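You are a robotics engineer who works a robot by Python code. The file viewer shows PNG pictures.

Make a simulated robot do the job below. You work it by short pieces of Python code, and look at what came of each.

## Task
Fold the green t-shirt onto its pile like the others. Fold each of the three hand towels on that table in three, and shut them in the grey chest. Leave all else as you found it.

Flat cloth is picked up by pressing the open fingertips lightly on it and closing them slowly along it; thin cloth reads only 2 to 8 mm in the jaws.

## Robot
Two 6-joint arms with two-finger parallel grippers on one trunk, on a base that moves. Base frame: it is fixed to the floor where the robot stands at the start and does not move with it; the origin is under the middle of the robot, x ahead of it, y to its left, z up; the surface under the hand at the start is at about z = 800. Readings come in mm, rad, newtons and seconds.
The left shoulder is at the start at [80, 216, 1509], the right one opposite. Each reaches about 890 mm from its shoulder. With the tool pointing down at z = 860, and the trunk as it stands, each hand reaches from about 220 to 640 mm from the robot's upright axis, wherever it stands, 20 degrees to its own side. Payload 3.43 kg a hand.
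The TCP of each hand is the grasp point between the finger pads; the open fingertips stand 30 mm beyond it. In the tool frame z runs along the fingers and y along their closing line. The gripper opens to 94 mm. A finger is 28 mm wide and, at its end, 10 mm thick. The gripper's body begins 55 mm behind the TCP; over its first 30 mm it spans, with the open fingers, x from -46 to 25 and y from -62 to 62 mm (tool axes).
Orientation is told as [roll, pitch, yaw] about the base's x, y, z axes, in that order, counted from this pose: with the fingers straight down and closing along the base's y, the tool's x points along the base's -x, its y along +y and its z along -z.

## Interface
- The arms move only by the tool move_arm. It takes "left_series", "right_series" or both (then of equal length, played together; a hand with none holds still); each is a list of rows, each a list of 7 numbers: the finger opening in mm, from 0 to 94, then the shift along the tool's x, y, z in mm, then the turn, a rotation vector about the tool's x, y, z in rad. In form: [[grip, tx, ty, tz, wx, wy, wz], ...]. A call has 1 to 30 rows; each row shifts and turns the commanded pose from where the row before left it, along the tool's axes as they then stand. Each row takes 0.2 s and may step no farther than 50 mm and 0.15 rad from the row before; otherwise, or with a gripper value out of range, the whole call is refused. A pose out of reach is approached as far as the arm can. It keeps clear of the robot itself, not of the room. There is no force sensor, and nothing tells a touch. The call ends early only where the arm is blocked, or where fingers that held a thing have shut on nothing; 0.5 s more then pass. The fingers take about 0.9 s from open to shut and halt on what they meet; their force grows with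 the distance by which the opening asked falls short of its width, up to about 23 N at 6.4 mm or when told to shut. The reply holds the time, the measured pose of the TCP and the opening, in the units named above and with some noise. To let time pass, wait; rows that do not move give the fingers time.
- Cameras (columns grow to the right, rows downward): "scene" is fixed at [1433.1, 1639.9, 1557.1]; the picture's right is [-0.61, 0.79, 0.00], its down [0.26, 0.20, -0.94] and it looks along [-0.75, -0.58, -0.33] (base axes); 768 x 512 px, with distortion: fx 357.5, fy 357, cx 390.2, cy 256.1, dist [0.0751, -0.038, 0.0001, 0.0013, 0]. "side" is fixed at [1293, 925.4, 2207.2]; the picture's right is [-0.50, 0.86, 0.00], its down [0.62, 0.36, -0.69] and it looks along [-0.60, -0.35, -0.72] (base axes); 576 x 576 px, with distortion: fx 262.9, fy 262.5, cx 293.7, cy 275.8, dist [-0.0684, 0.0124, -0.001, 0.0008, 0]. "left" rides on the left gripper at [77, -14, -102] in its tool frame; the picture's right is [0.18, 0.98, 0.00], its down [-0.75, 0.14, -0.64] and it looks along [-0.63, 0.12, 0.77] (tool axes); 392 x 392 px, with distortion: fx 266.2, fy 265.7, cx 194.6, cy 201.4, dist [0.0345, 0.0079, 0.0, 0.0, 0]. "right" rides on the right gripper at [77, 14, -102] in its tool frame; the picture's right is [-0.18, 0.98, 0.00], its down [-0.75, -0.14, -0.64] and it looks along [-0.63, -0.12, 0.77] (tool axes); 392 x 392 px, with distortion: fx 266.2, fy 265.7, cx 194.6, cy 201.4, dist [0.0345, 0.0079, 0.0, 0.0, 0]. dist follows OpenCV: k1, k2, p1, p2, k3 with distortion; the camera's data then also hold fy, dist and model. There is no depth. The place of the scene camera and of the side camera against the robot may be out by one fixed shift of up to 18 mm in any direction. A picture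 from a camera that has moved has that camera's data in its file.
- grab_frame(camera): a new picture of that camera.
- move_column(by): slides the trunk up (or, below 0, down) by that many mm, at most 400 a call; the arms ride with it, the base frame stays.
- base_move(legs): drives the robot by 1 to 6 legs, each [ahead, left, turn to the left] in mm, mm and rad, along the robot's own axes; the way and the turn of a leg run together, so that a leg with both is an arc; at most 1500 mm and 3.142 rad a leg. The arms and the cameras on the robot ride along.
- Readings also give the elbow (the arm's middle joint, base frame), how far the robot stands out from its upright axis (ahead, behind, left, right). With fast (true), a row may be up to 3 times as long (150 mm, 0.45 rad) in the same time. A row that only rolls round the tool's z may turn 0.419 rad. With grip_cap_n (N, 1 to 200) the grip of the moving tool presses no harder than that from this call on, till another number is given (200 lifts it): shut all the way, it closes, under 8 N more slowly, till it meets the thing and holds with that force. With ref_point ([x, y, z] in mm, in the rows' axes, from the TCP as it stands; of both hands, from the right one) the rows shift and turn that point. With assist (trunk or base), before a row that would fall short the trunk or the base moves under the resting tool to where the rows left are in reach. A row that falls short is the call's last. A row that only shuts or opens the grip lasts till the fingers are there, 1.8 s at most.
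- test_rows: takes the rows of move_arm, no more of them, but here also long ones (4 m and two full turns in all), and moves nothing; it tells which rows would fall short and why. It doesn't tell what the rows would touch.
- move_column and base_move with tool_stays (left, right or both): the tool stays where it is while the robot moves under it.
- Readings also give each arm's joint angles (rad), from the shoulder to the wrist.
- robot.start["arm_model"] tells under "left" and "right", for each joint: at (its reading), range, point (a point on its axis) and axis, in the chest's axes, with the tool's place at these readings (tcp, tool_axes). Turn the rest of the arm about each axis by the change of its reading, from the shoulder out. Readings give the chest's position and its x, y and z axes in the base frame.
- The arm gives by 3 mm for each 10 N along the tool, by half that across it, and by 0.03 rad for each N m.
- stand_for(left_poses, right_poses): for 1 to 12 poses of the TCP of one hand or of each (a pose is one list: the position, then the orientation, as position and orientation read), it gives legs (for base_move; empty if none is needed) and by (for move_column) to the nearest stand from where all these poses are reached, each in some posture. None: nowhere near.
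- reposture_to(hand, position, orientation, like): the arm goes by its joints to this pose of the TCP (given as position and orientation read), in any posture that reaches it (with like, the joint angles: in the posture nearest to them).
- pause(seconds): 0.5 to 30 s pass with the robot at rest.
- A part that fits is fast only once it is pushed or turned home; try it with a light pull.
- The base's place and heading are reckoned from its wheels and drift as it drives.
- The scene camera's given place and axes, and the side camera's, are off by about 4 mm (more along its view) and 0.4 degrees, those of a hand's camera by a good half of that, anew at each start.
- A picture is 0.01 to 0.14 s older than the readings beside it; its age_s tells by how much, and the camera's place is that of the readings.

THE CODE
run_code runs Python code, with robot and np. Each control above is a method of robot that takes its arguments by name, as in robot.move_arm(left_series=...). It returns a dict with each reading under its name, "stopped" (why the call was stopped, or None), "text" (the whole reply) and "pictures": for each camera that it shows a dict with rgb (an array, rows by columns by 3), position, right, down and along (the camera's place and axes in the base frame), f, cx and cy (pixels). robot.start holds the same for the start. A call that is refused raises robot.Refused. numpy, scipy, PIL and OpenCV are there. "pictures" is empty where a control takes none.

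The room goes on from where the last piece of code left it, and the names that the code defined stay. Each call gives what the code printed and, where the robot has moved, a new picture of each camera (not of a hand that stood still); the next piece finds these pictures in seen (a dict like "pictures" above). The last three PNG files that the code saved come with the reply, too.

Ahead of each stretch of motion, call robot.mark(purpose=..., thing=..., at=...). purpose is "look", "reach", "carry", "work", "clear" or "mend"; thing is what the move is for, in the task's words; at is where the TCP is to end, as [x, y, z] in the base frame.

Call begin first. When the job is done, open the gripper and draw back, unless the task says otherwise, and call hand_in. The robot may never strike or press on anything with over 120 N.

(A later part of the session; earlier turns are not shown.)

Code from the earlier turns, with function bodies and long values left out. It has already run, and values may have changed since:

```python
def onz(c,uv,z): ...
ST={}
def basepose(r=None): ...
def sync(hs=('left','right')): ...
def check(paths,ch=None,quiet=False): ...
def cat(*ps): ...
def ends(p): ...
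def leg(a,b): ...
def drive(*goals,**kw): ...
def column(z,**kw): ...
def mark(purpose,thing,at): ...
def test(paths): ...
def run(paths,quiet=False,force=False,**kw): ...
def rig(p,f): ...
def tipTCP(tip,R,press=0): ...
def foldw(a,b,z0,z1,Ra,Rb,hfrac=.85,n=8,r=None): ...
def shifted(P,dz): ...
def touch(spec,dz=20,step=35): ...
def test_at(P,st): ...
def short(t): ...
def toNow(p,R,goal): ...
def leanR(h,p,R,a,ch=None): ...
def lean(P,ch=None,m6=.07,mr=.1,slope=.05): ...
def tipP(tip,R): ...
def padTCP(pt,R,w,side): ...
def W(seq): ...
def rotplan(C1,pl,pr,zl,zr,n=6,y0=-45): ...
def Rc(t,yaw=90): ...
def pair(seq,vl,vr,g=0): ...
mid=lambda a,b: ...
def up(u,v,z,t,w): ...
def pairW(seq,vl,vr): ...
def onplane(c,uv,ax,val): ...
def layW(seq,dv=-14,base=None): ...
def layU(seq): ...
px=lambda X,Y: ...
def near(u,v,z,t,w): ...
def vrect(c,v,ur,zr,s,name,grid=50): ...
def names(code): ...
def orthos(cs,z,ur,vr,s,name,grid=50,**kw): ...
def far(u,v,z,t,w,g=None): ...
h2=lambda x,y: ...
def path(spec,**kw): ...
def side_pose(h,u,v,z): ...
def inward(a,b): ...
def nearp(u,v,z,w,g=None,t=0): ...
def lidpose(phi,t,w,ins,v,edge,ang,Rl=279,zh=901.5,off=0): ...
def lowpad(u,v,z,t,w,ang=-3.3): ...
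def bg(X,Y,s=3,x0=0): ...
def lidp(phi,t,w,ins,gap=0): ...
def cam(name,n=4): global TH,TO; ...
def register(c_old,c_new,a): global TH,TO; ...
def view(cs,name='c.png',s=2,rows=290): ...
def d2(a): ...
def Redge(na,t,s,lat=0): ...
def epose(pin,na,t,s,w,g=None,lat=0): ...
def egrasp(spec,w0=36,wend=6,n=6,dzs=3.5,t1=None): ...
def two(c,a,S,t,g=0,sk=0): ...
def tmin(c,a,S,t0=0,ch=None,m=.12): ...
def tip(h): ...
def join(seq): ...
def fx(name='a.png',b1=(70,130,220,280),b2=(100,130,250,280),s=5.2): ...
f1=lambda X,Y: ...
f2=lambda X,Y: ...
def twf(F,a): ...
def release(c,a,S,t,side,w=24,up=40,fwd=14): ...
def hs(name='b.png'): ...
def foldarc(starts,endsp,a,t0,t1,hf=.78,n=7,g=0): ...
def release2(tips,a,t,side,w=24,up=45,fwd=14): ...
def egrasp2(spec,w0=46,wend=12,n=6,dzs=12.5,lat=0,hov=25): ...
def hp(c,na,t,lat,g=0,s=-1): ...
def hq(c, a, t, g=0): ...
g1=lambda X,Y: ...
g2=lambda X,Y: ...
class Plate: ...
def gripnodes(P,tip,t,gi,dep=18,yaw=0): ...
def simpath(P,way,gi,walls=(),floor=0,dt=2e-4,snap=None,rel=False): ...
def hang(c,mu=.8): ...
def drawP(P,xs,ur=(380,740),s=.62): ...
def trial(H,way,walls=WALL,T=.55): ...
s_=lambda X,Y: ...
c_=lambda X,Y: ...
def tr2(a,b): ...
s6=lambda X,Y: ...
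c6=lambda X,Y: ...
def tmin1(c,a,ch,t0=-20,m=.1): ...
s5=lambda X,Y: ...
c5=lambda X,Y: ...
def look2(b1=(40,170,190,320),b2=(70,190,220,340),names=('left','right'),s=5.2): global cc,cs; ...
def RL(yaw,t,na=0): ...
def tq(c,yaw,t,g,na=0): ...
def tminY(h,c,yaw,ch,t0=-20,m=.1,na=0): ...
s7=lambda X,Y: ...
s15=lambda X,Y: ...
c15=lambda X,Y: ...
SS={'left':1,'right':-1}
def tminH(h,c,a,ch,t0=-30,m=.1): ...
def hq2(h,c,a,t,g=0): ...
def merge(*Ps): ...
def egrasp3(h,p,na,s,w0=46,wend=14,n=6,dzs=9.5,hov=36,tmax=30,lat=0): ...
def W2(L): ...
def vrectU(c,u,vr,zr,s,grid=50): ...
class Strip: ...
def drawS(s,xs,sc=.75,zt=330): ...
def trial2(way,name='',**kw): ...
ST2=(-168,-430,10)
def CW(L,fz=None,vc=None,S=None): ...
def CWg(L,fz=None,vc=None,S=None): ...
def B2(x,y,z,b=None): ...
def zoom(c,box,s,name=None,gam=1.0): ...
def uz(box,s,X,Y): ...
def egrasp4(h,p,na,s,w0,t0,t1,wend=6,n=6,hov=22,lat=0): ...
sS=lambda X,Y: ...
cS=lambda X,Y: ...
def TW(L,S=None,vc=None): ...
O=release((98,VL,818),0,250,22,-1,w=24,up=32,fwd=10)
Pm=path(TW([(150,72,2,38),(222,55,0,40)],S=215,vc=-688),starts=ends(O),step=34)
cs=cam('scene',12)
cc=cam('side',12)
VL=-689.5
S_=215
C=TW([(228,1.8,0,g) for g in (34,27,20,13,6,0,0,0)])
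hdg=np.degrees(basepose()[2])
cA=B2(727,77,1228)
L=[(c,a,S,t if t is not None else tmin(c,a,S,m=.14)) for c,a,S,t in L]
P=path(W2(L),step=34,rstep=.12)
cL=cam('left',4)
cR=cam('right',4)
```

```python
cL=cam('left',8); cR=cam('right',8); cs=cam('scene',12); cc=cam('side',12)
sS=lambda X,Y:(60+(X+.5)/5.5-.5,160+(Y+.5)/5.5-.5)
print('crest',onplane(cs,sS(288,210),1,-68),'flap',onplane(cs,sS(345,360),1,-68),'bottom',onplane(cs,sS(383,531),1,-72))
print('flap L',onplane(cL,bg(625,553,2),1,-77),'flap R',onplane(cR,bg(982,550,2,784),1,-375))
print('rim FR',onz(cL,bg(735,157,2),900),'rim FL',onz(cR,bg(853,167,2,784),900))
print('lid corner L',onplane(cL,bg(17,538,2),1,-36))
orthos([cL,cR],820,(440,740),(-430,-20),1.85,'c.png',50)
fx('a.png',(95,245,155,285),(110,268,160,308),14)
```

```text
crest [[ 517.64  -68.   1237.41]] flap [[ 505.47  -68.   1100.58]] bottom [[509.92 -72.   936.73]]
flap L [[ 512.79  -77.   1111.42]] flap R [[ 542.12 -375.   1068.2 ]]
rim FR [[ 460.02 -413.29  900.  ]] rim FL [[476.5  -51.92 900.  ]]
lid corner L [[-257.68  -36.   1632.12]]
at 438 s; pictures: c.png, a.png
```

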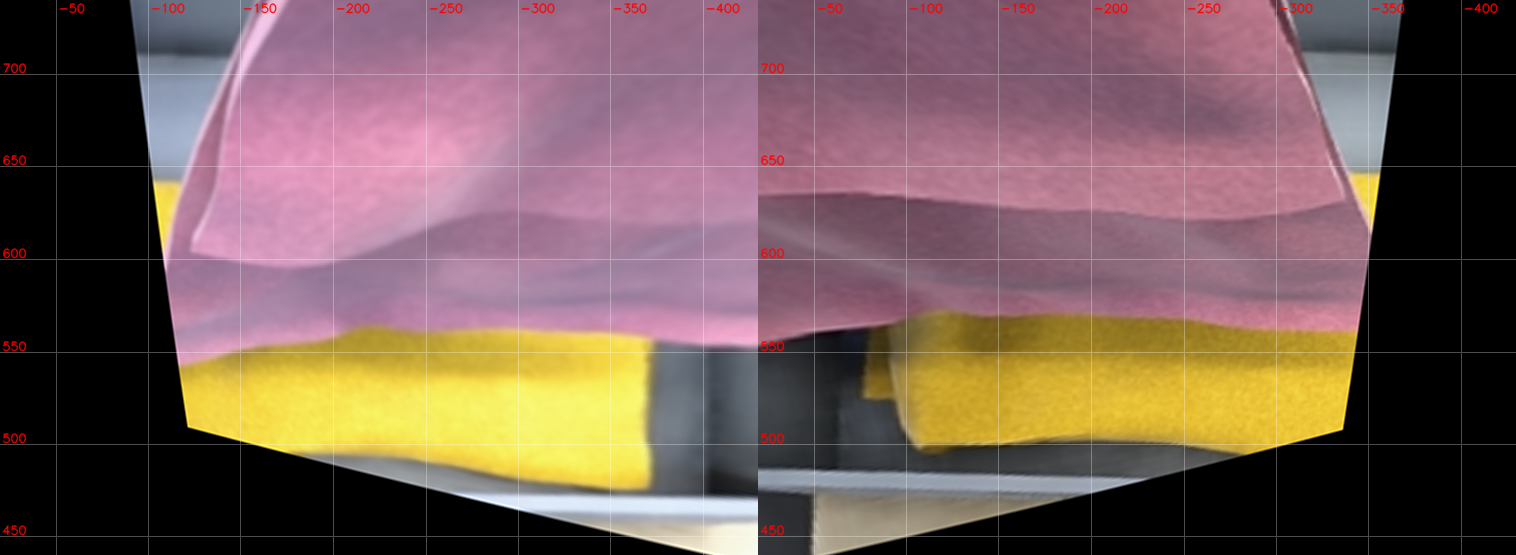

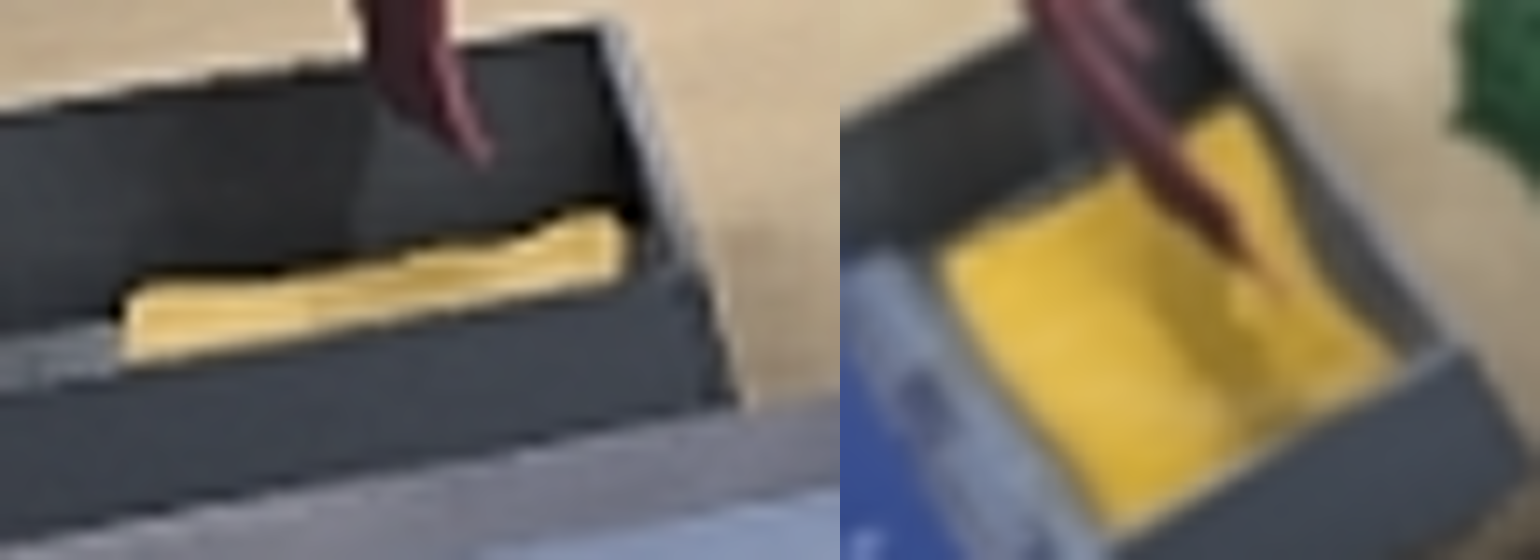

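```python
VC=-231; FZ=819; S_=215
mark('work','pink hand towel',(524,-231,878))
column(1330); sync()
Lw=[(517,302,36),(522,284,34),(572,236,30),(640,172,35),(652,158,37)]
print([tmin((u,VC,FZ+h),0,S_,t0=-10,m=.1) for u,h,t in Lw+[(634,137,0),(600,102,0),(562,64,0),(524,29,0)]])
P=path(CW(Lw),step=22,rstep=.1); check(P); run(P)
look2((55,200,165,310),(85,220,195,330),s=7)
```

```text
t 440.1 stopped None base [-168.09 -430.32] 10.3 chest z 1330.6
  left [ 514.98 -120.27 1162.8 ] rpy [ 36.1   -0.17 -90.02] w 4.3 err [0. 0. 0.] q [-0.01, 0.83, 0.0, 1.6, 0.1, -1.8, -1.68]
  right [ 517.24 -336.21 1161.8 ] rpy [-35.81  -0.11  89.89] w 4.3 err [0. 0. 0.] q [-0.4, 0.84, 0.0, 1.56, -0.34, -1.85, -1.18]
[np.float64(34.0), np.float64(30.0), np.float64(8.0), np.float64(30.0), np.float64(34.0), np.float64(30.0), np.float64(22.0), np.float64(14.0), np.float64(8.0)]
left 12 rows {'reach': (0.2, 11), 'q6': (0.19, 0)} elbow z 1094
right 12 rows {'q6': (0.14, 0)} elbow z 1098
arm gap 213 at 8
t 443.8 stopped None base [-168.19 -430.35] 10.3 chest z 1330.5
  left [ 634.28 -122.09 1000.4 ] rpy [ 36.9   -0.23 -89.9 ] w 4.3 err [ 0.33  1.41 -0.56] q [-0.04, 0.99, 0.0, 0.7, 0.09, -1.06, -1.72]
  right [ 634.08 -337.23 1000.6 ] rpy [-37.01   0.17  90.12] w 4.3 err [ 0.13  1.27 -0.36] q [-0.3, 0.94, 0.0, 0.81, -0.31, -1.18, -1.06]
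at 444 s; pictures: scene, right, left, side, a.png, b.png
```

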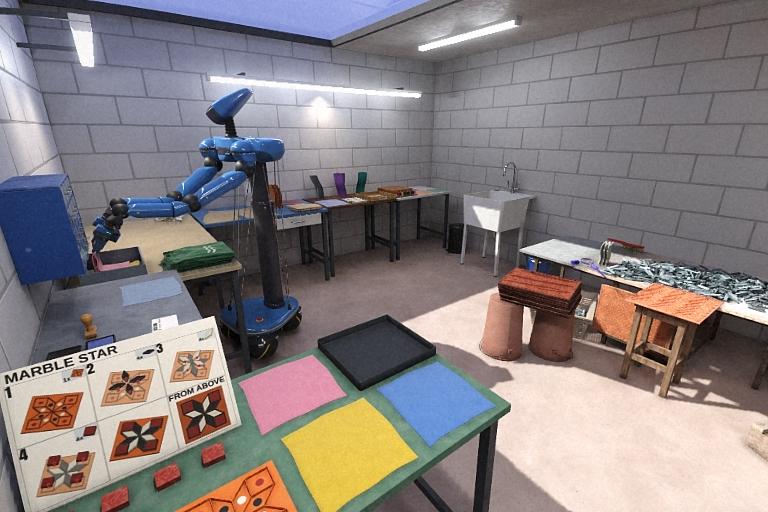

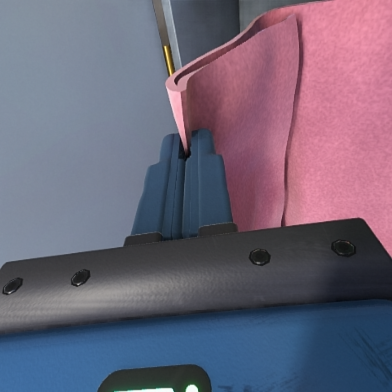

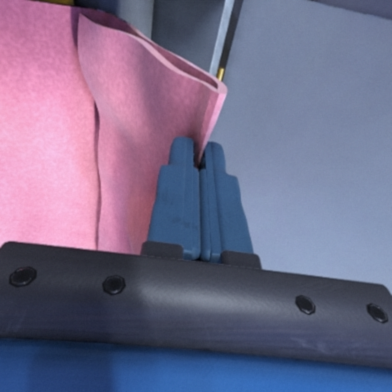

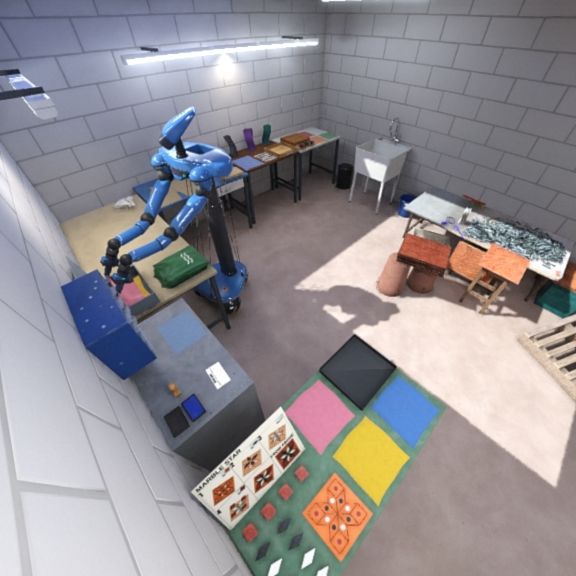

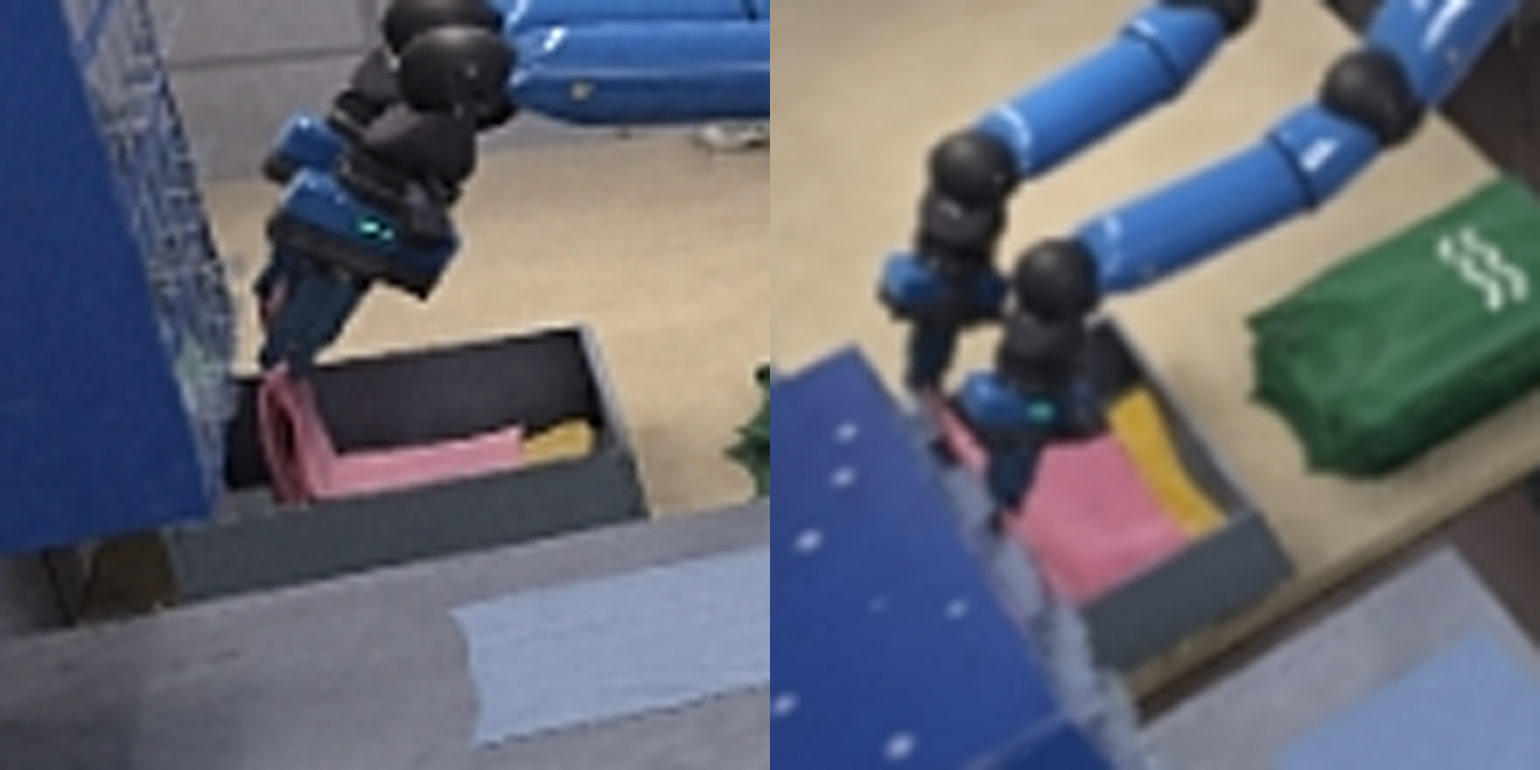

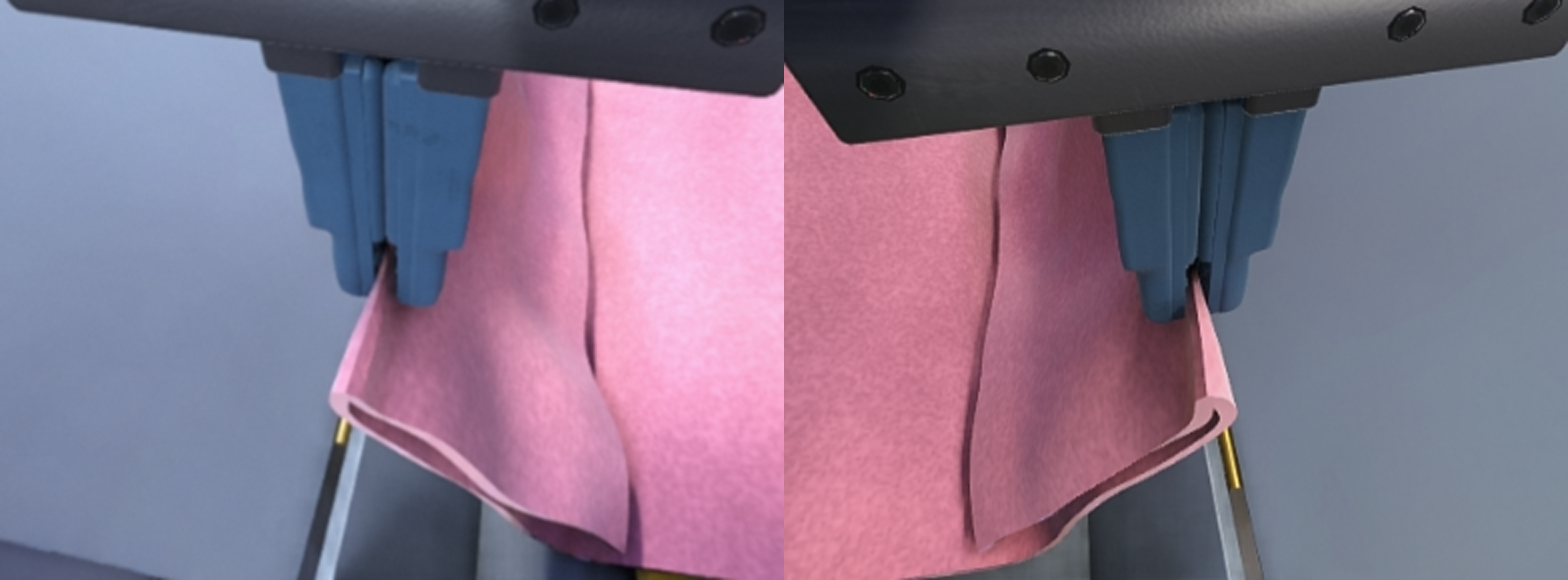

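```python
P=path(CW([(636,139,32),(603,106,25),(568,70,17)]),step=16,rstep=.1); check(P); run(P)
cL=cam('left',6); cR=cam('right',6); view([cL,cR],'b.png',2); orthos([cL,cR],826,(450,730),(-410,-40),2.1,'c.png',50)
```

```text
left 8 rows {'reach': (0.17, 7)} elbow z 1144
right 8 rows {'reach': (0.25, 7)} elbow z 1128
arm gap 213 at 6
t 446.4 stopped None base [-168.19 -430.35] 10.3 chest z 1330.6
  left [ 559.67 -122.49  917.3 ] rpy [ 16.9    0.   -90.02] w 4.3 err [ 0.44  1.01 -0.39] q [-0.04, 0.94, 0.0, 0.65, 0.04, -1.3, -1.71]
  right [ 558.71 -337.56  916.9 ] rpy [-16.79  -0.11  90.01] w 4.3 err [-0.52  0.94 -0.79] q [-0.31, 0.88, 0.0, 0.76, -0.14, -1.38, -1.07]
at 446 s; pictures: scene, right, left, side, b.png, c.png
```

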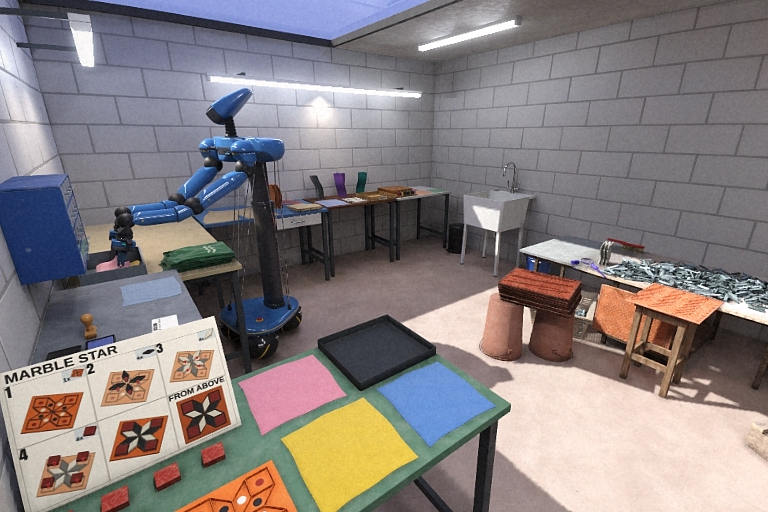

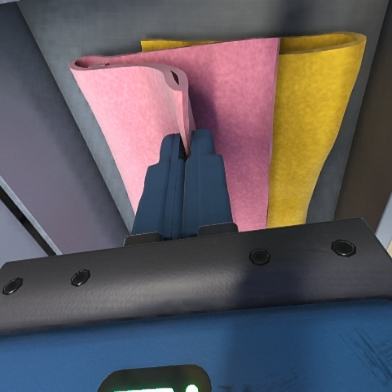

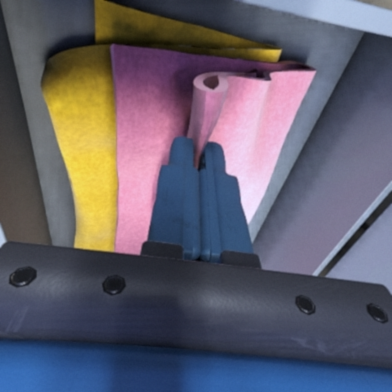

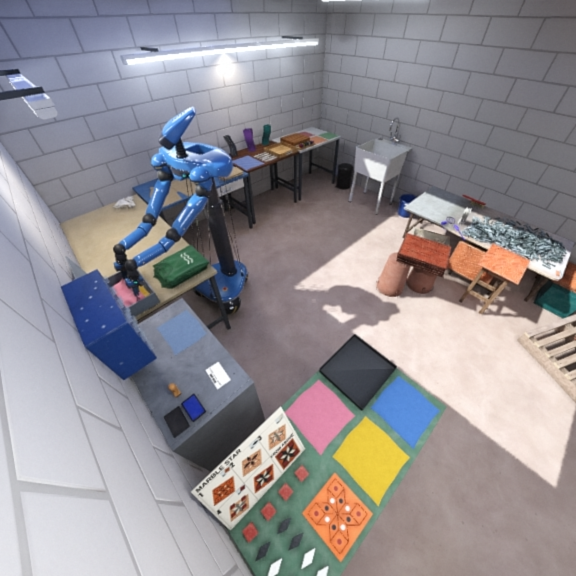

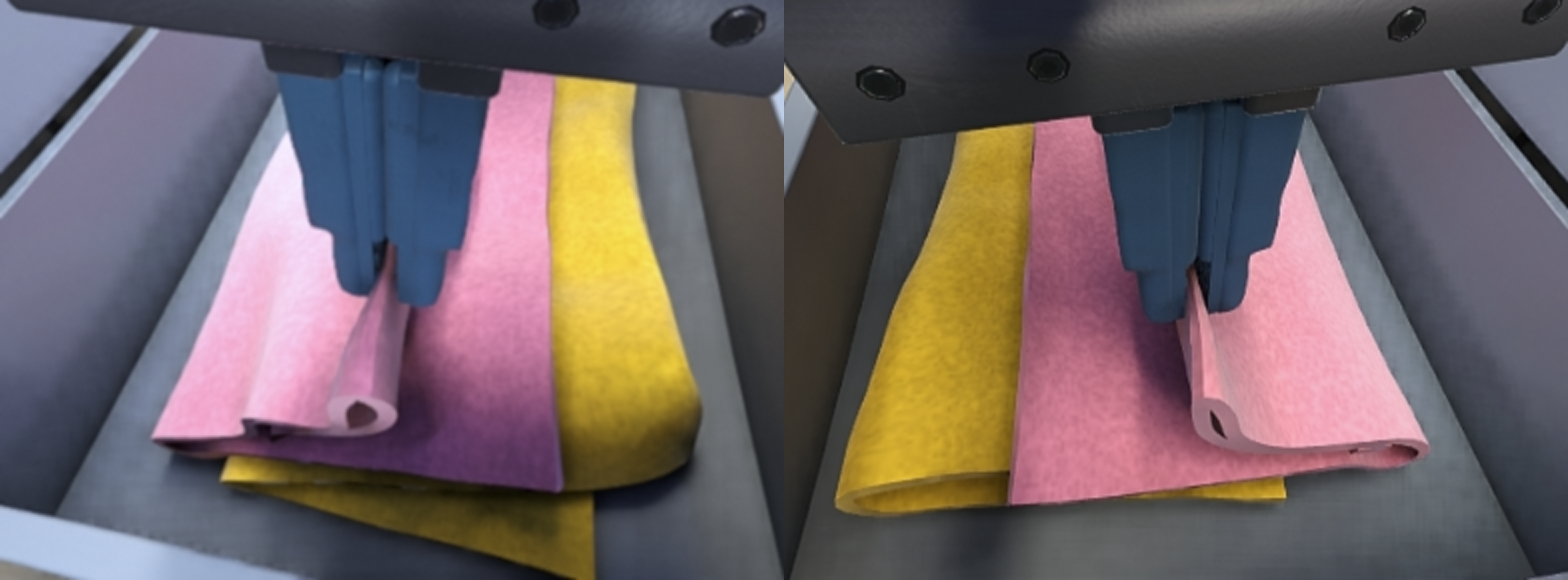

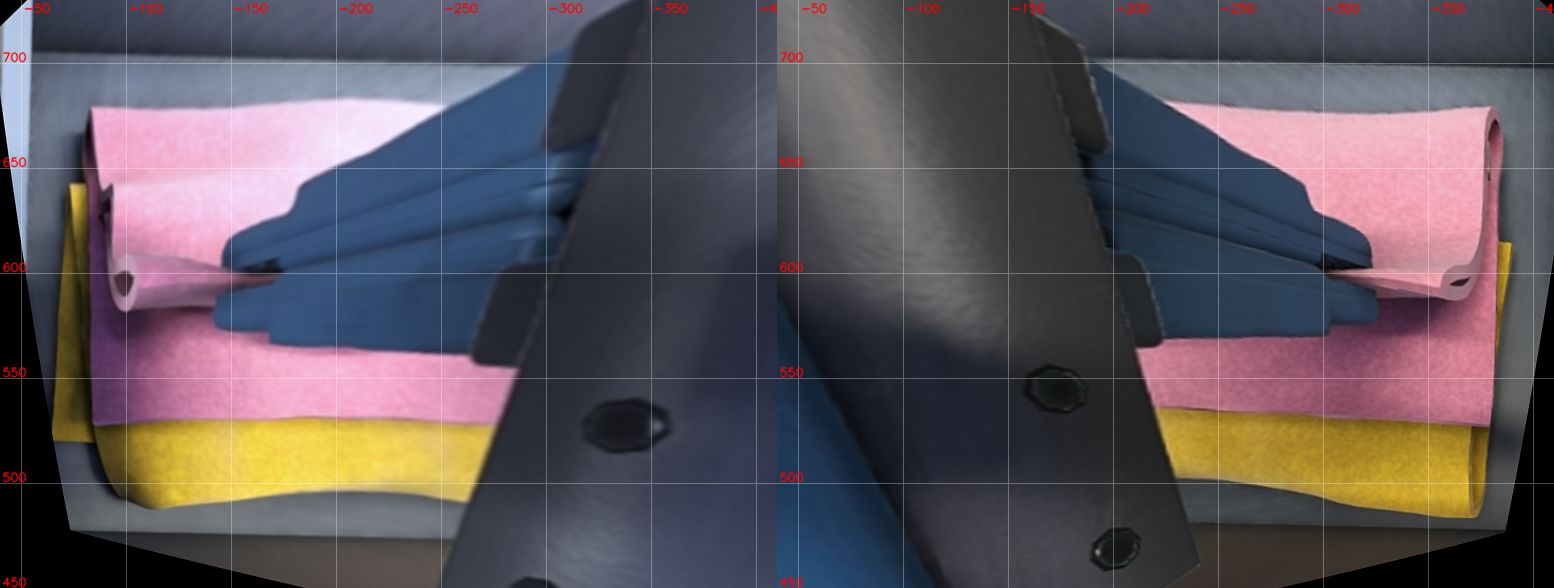

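```python
P=path(CW([(547,47,12),(528,28,9)]),step=14,rstep=.1)
O=CWg([(528,28,9,12),(528,29,9,20),(528,30,9,20)])
U=path(CWg([(527,46,9,20),(526,85,10,24),(524,125,12,30)]),starts=ends(O),step=26)
P=cat(P,O,U); check(P); run(P)
look2((55,200,165,310),(85,220,195,330),s=7)
cL=cam('left',6); cR=cam('right',6); orthos([cL,cR],830,(450,730),(-410,-40),2.1,'c.png',50)
```

```text
left 13 rows {'reach': (0.12, 5)} elbow z 1114
right 13 rows {'reach': (0.19, 3)} elbow z 1108
arm gap 213 at 11
t 455.2 stopped None base [-168.19 -430.35] 10.3 chest z 1330.5
  left [ 518.33 -122.88  973.1 ] rpy [ 11.97  -0.11 -90.07] w 30.7 err [ 0.57  0.62 -0.24] q [-0.04, 0.83, 0.0, 1.04, 0.03, -1.66, -1.7]
  right [ 518.19 -337.89  973.4 ] rpy [-12.03   0.17  90.01] w 30.0 err [0.43 0.61 0.06] q [-0.33, 0.82, 0.0, 1.08, -0.1, -1.71, -1.09]
at 455 s; pictures: scene, right, left, side, a.png, b.png, c.png
```

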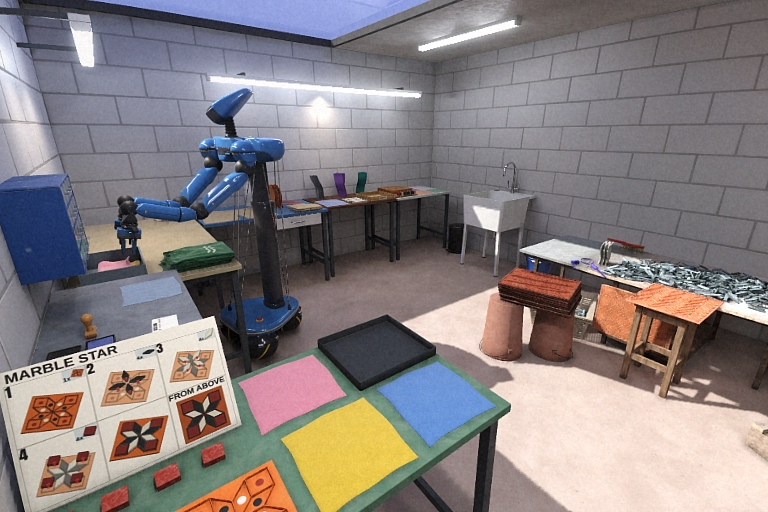

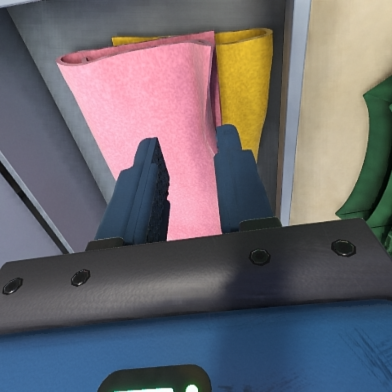

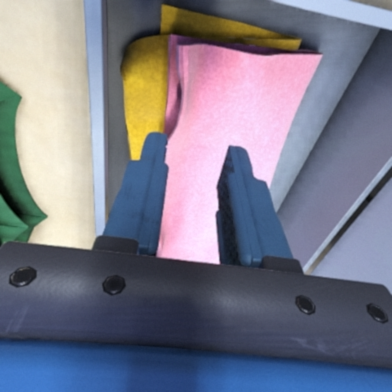

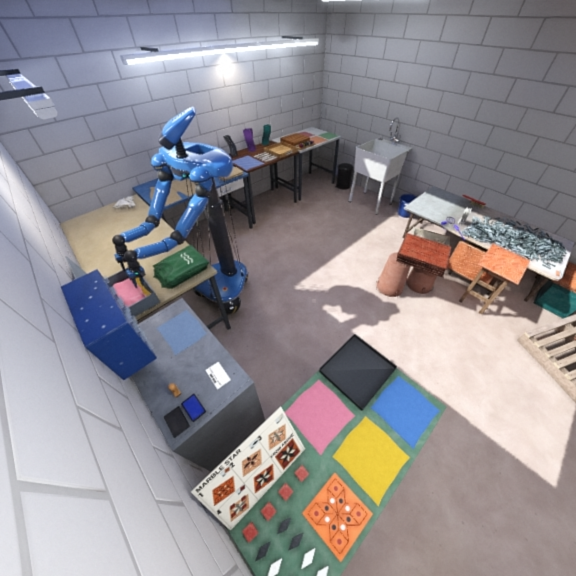

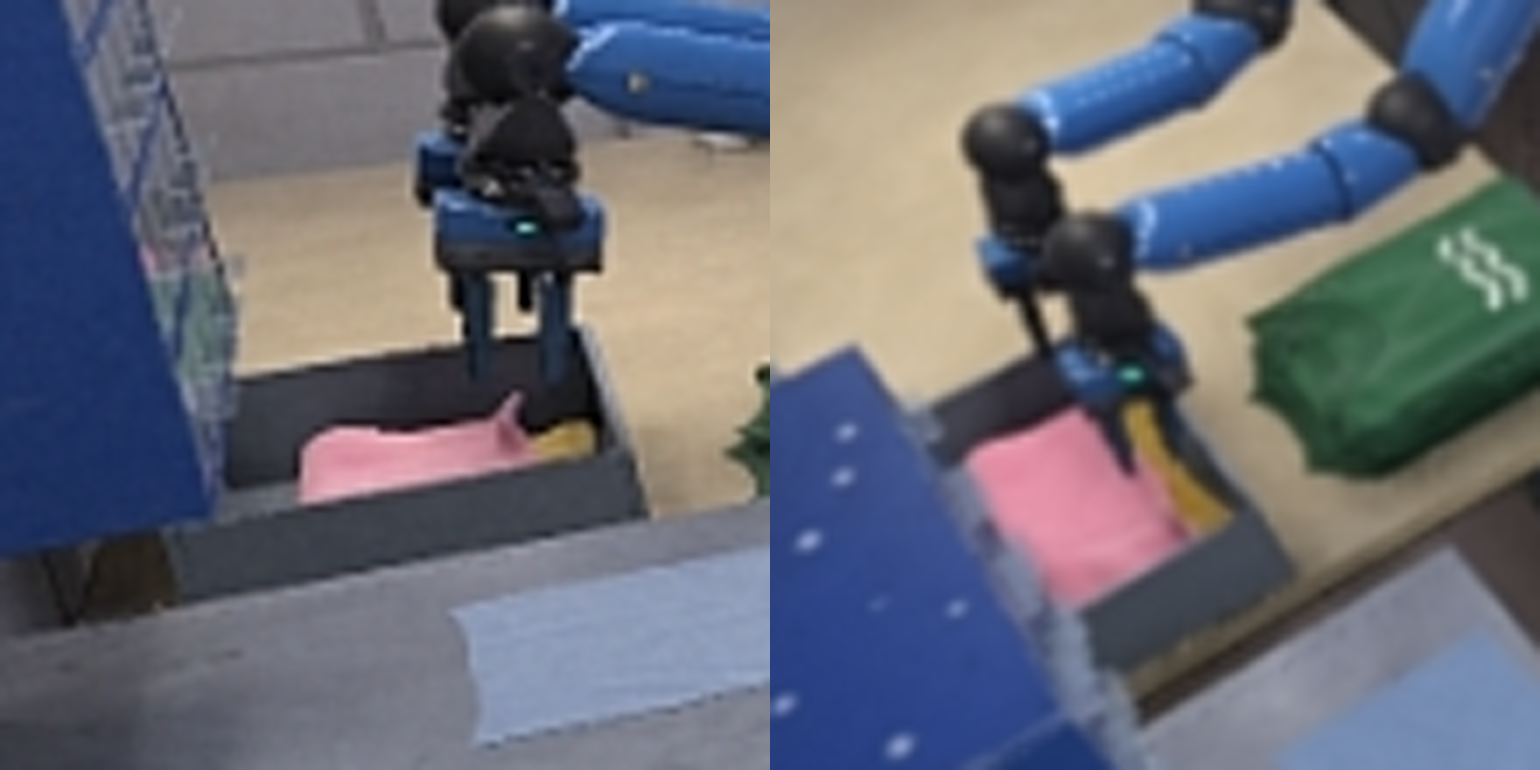

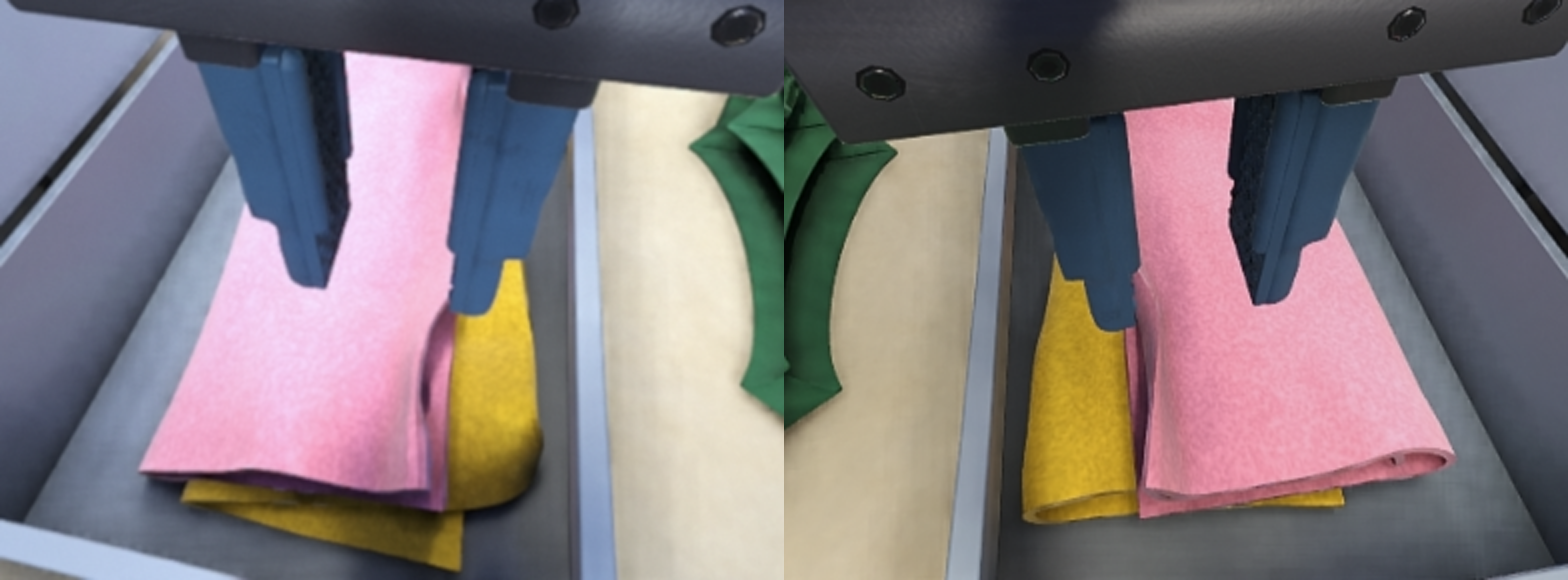

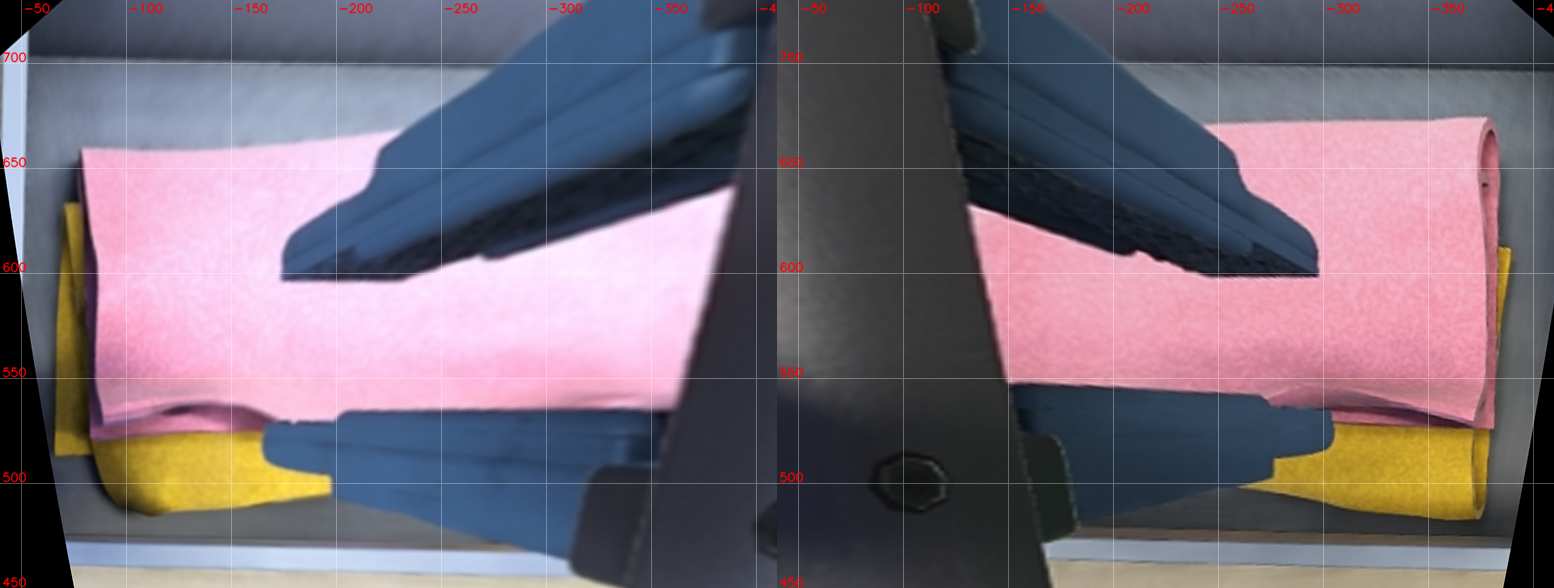

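```python
cs=cam('scene',24); cc=cam('side',24)
vrect(cs,-370,(440,740),(790,930),4,'a.png',20)
view([cL,cR],'b.png',3,rows=170)
```

```text
at 455 s; pictures: a.png
```

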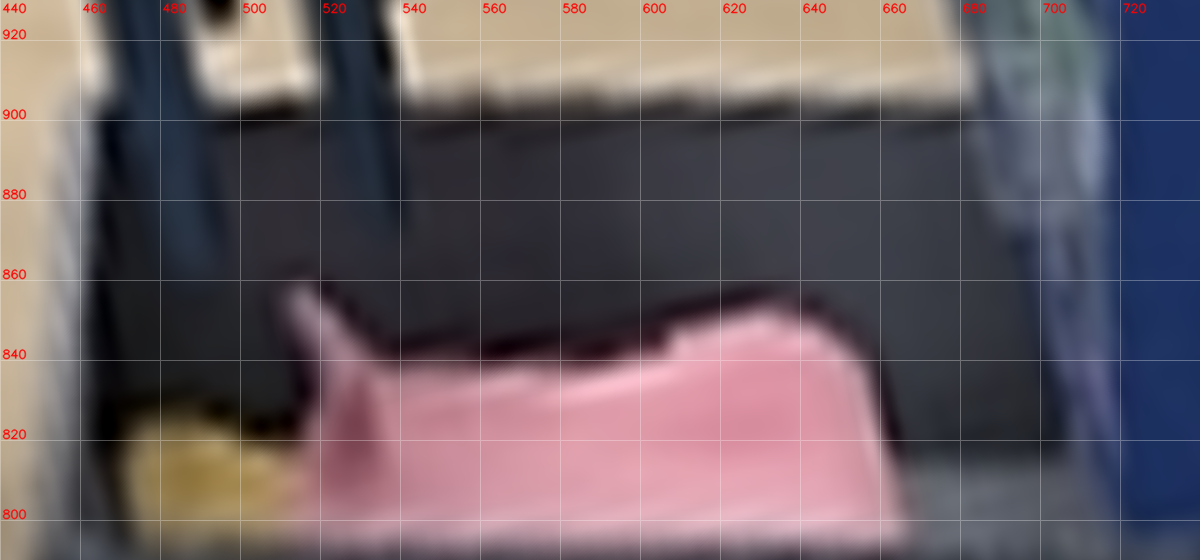

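```python
mark('work','pink hand towel',(522,-231,866))
P=path(CWg([(531,70,10,8),(530,44,9,0),(526,27,9,0),(521,17,9,0)]),step=22)
U=path(CWg([(520,40,9,0),(521,85,10,16),(524,130,12,32)]),starts=ends(P),step=30)
P=cat(P,U); check(P); run(P)
cs=cam('scene',16); vrect(cs,-370,(440,740),(790,930),4,'a.png',20)
cL=cam('left',6); cR=cam('right',6); view([cL,cR],'b.png',2)
```

```text
left 11 rows {'reach': (0.13, 4)} elbow z 1114
right 11 rows {'reach': (0.21, 5), 'q6': (0.28, 10)} elbow z 1106
arm gap 213 at 8
t 457.9 stopped None base [-168.19 -430.35] 10.3 chest z 1330.5
  left [ 517.57 -122.49  978.2 ] rpy [ 11.92  -0.23 -90.02] w 32.0 err [-0.19  1.01 -0.14] q [-0.04, 0.84, 0.0, 1.05, 0.03, -1.68, -1.7]
  right [ 518.04 -337.73  978.8 ] rpy [-12.09   0.    90.01] w 32.3 err [0.28 0.77 0.46] q [-0.33, 0.82, 0.0, 1.09, -0.1, -1.72, -1.09]
at 458 s; pictures: scene, right, left, side, a.png, b.png
```

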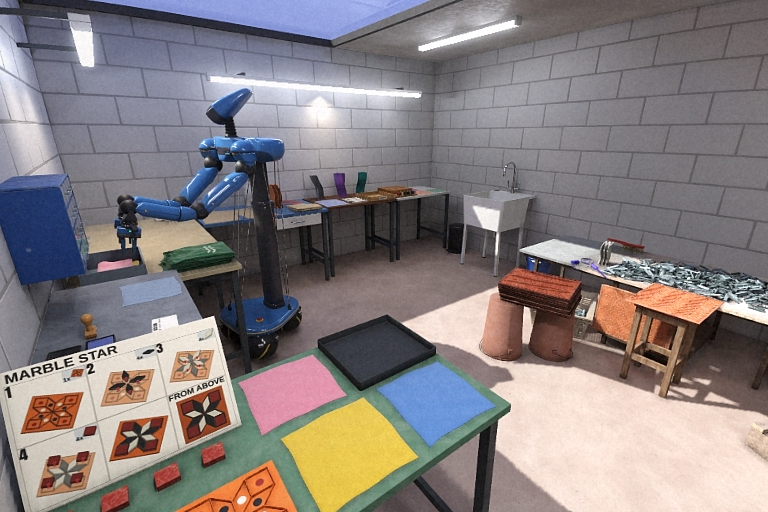

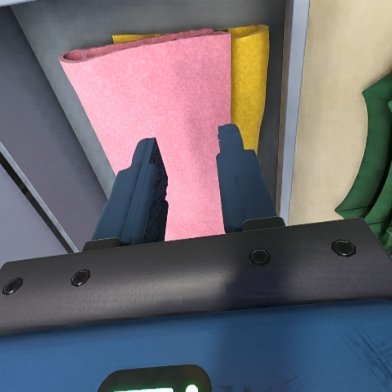

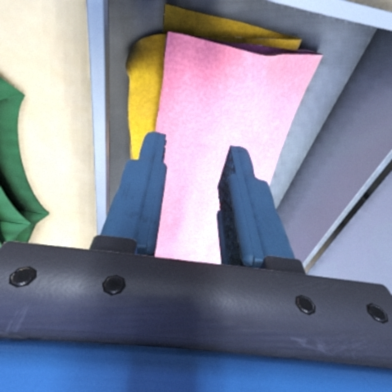

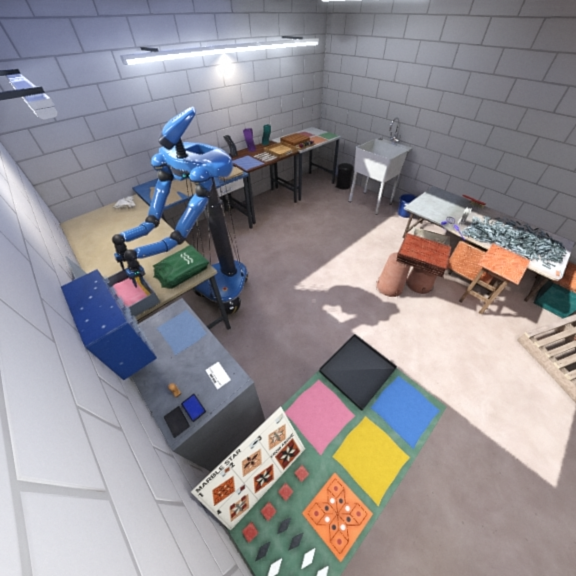

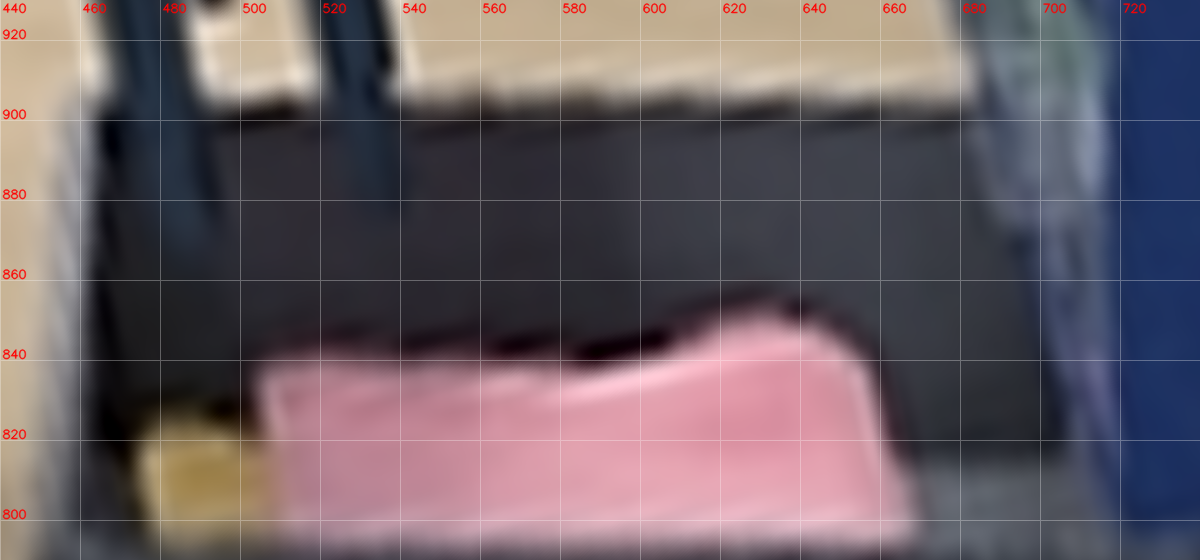

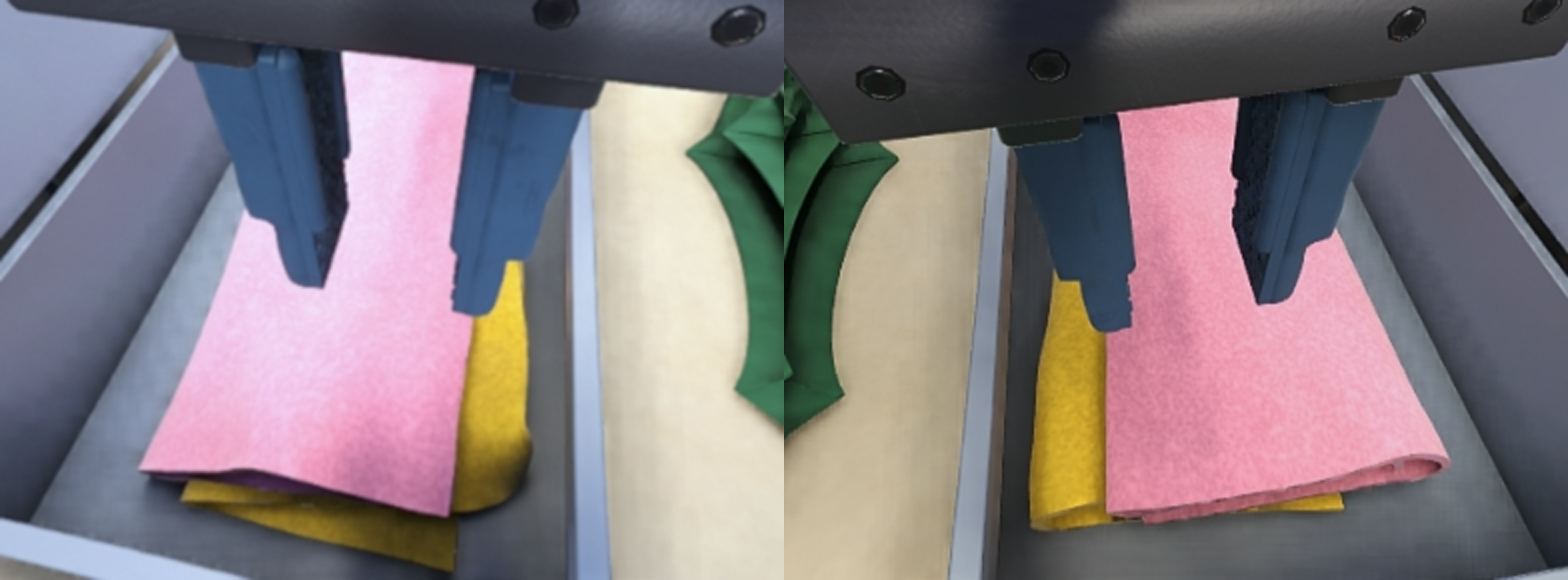

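```python
print('table right end',onz(cs,(110,223),800),onz(cs,(160,216.5),800),onz(cc,(75,214),800))
hdg=np.degrees(basepose()[2]); STW=(-215,-918,-58)
mark('reach','white hand towel',(160,-1510,1040))
P=path({'left':[hq2('left',B2(690,140,1020),hdg,14,36)],'right':[hq2('right',B2(690,-140,1020),hdg,14,36)]},step=36)
check(P); run(P,quiet=True)
drive((-245,-620,-22),(-238,-790,-55),STW); sync()
cL=cam('left',12); cR=cam('right',12); view([cL,cR],'b.png',2)
orthos([cL,cR],815,(0,360),(-1720,-1330),2,'a.png',50)
```

```text
table right end [[  586.63 -1667.87   800.  ]] [[  229.43 -1710.99   800.  ]] [[  612.24 -1739.45   800.  ]]
left 5 rows {'q6': (0.06, 4)} elbow z 1094
right 5 rows {'q6': (0.06, 4)} elbow z 1095
arm gap 222 at 0
t 464.5 stopped None base [-212.53 -911.41] -57.9 chest z 1330.6
  left [  272.18 -1415.5   1049.4 ] rpy [  13.98   -0.11 -147.88] w 35.0 err [0. 0. 0.] q [-0.13, 0.76, 0.0, 1.43, -0.03, -1.95, -1.46]
  right [   34.95 -1564.17  1049.7 ] rpy [-14.09   0.23  32.08] w 35.3 err [0. 0. 0.] q [-0.14, 0.76, 0.0, 1.42, -0.04, -1.94, -1.45]
at 464 s; pictures: scene, right, left, side, b.png, a.png
```

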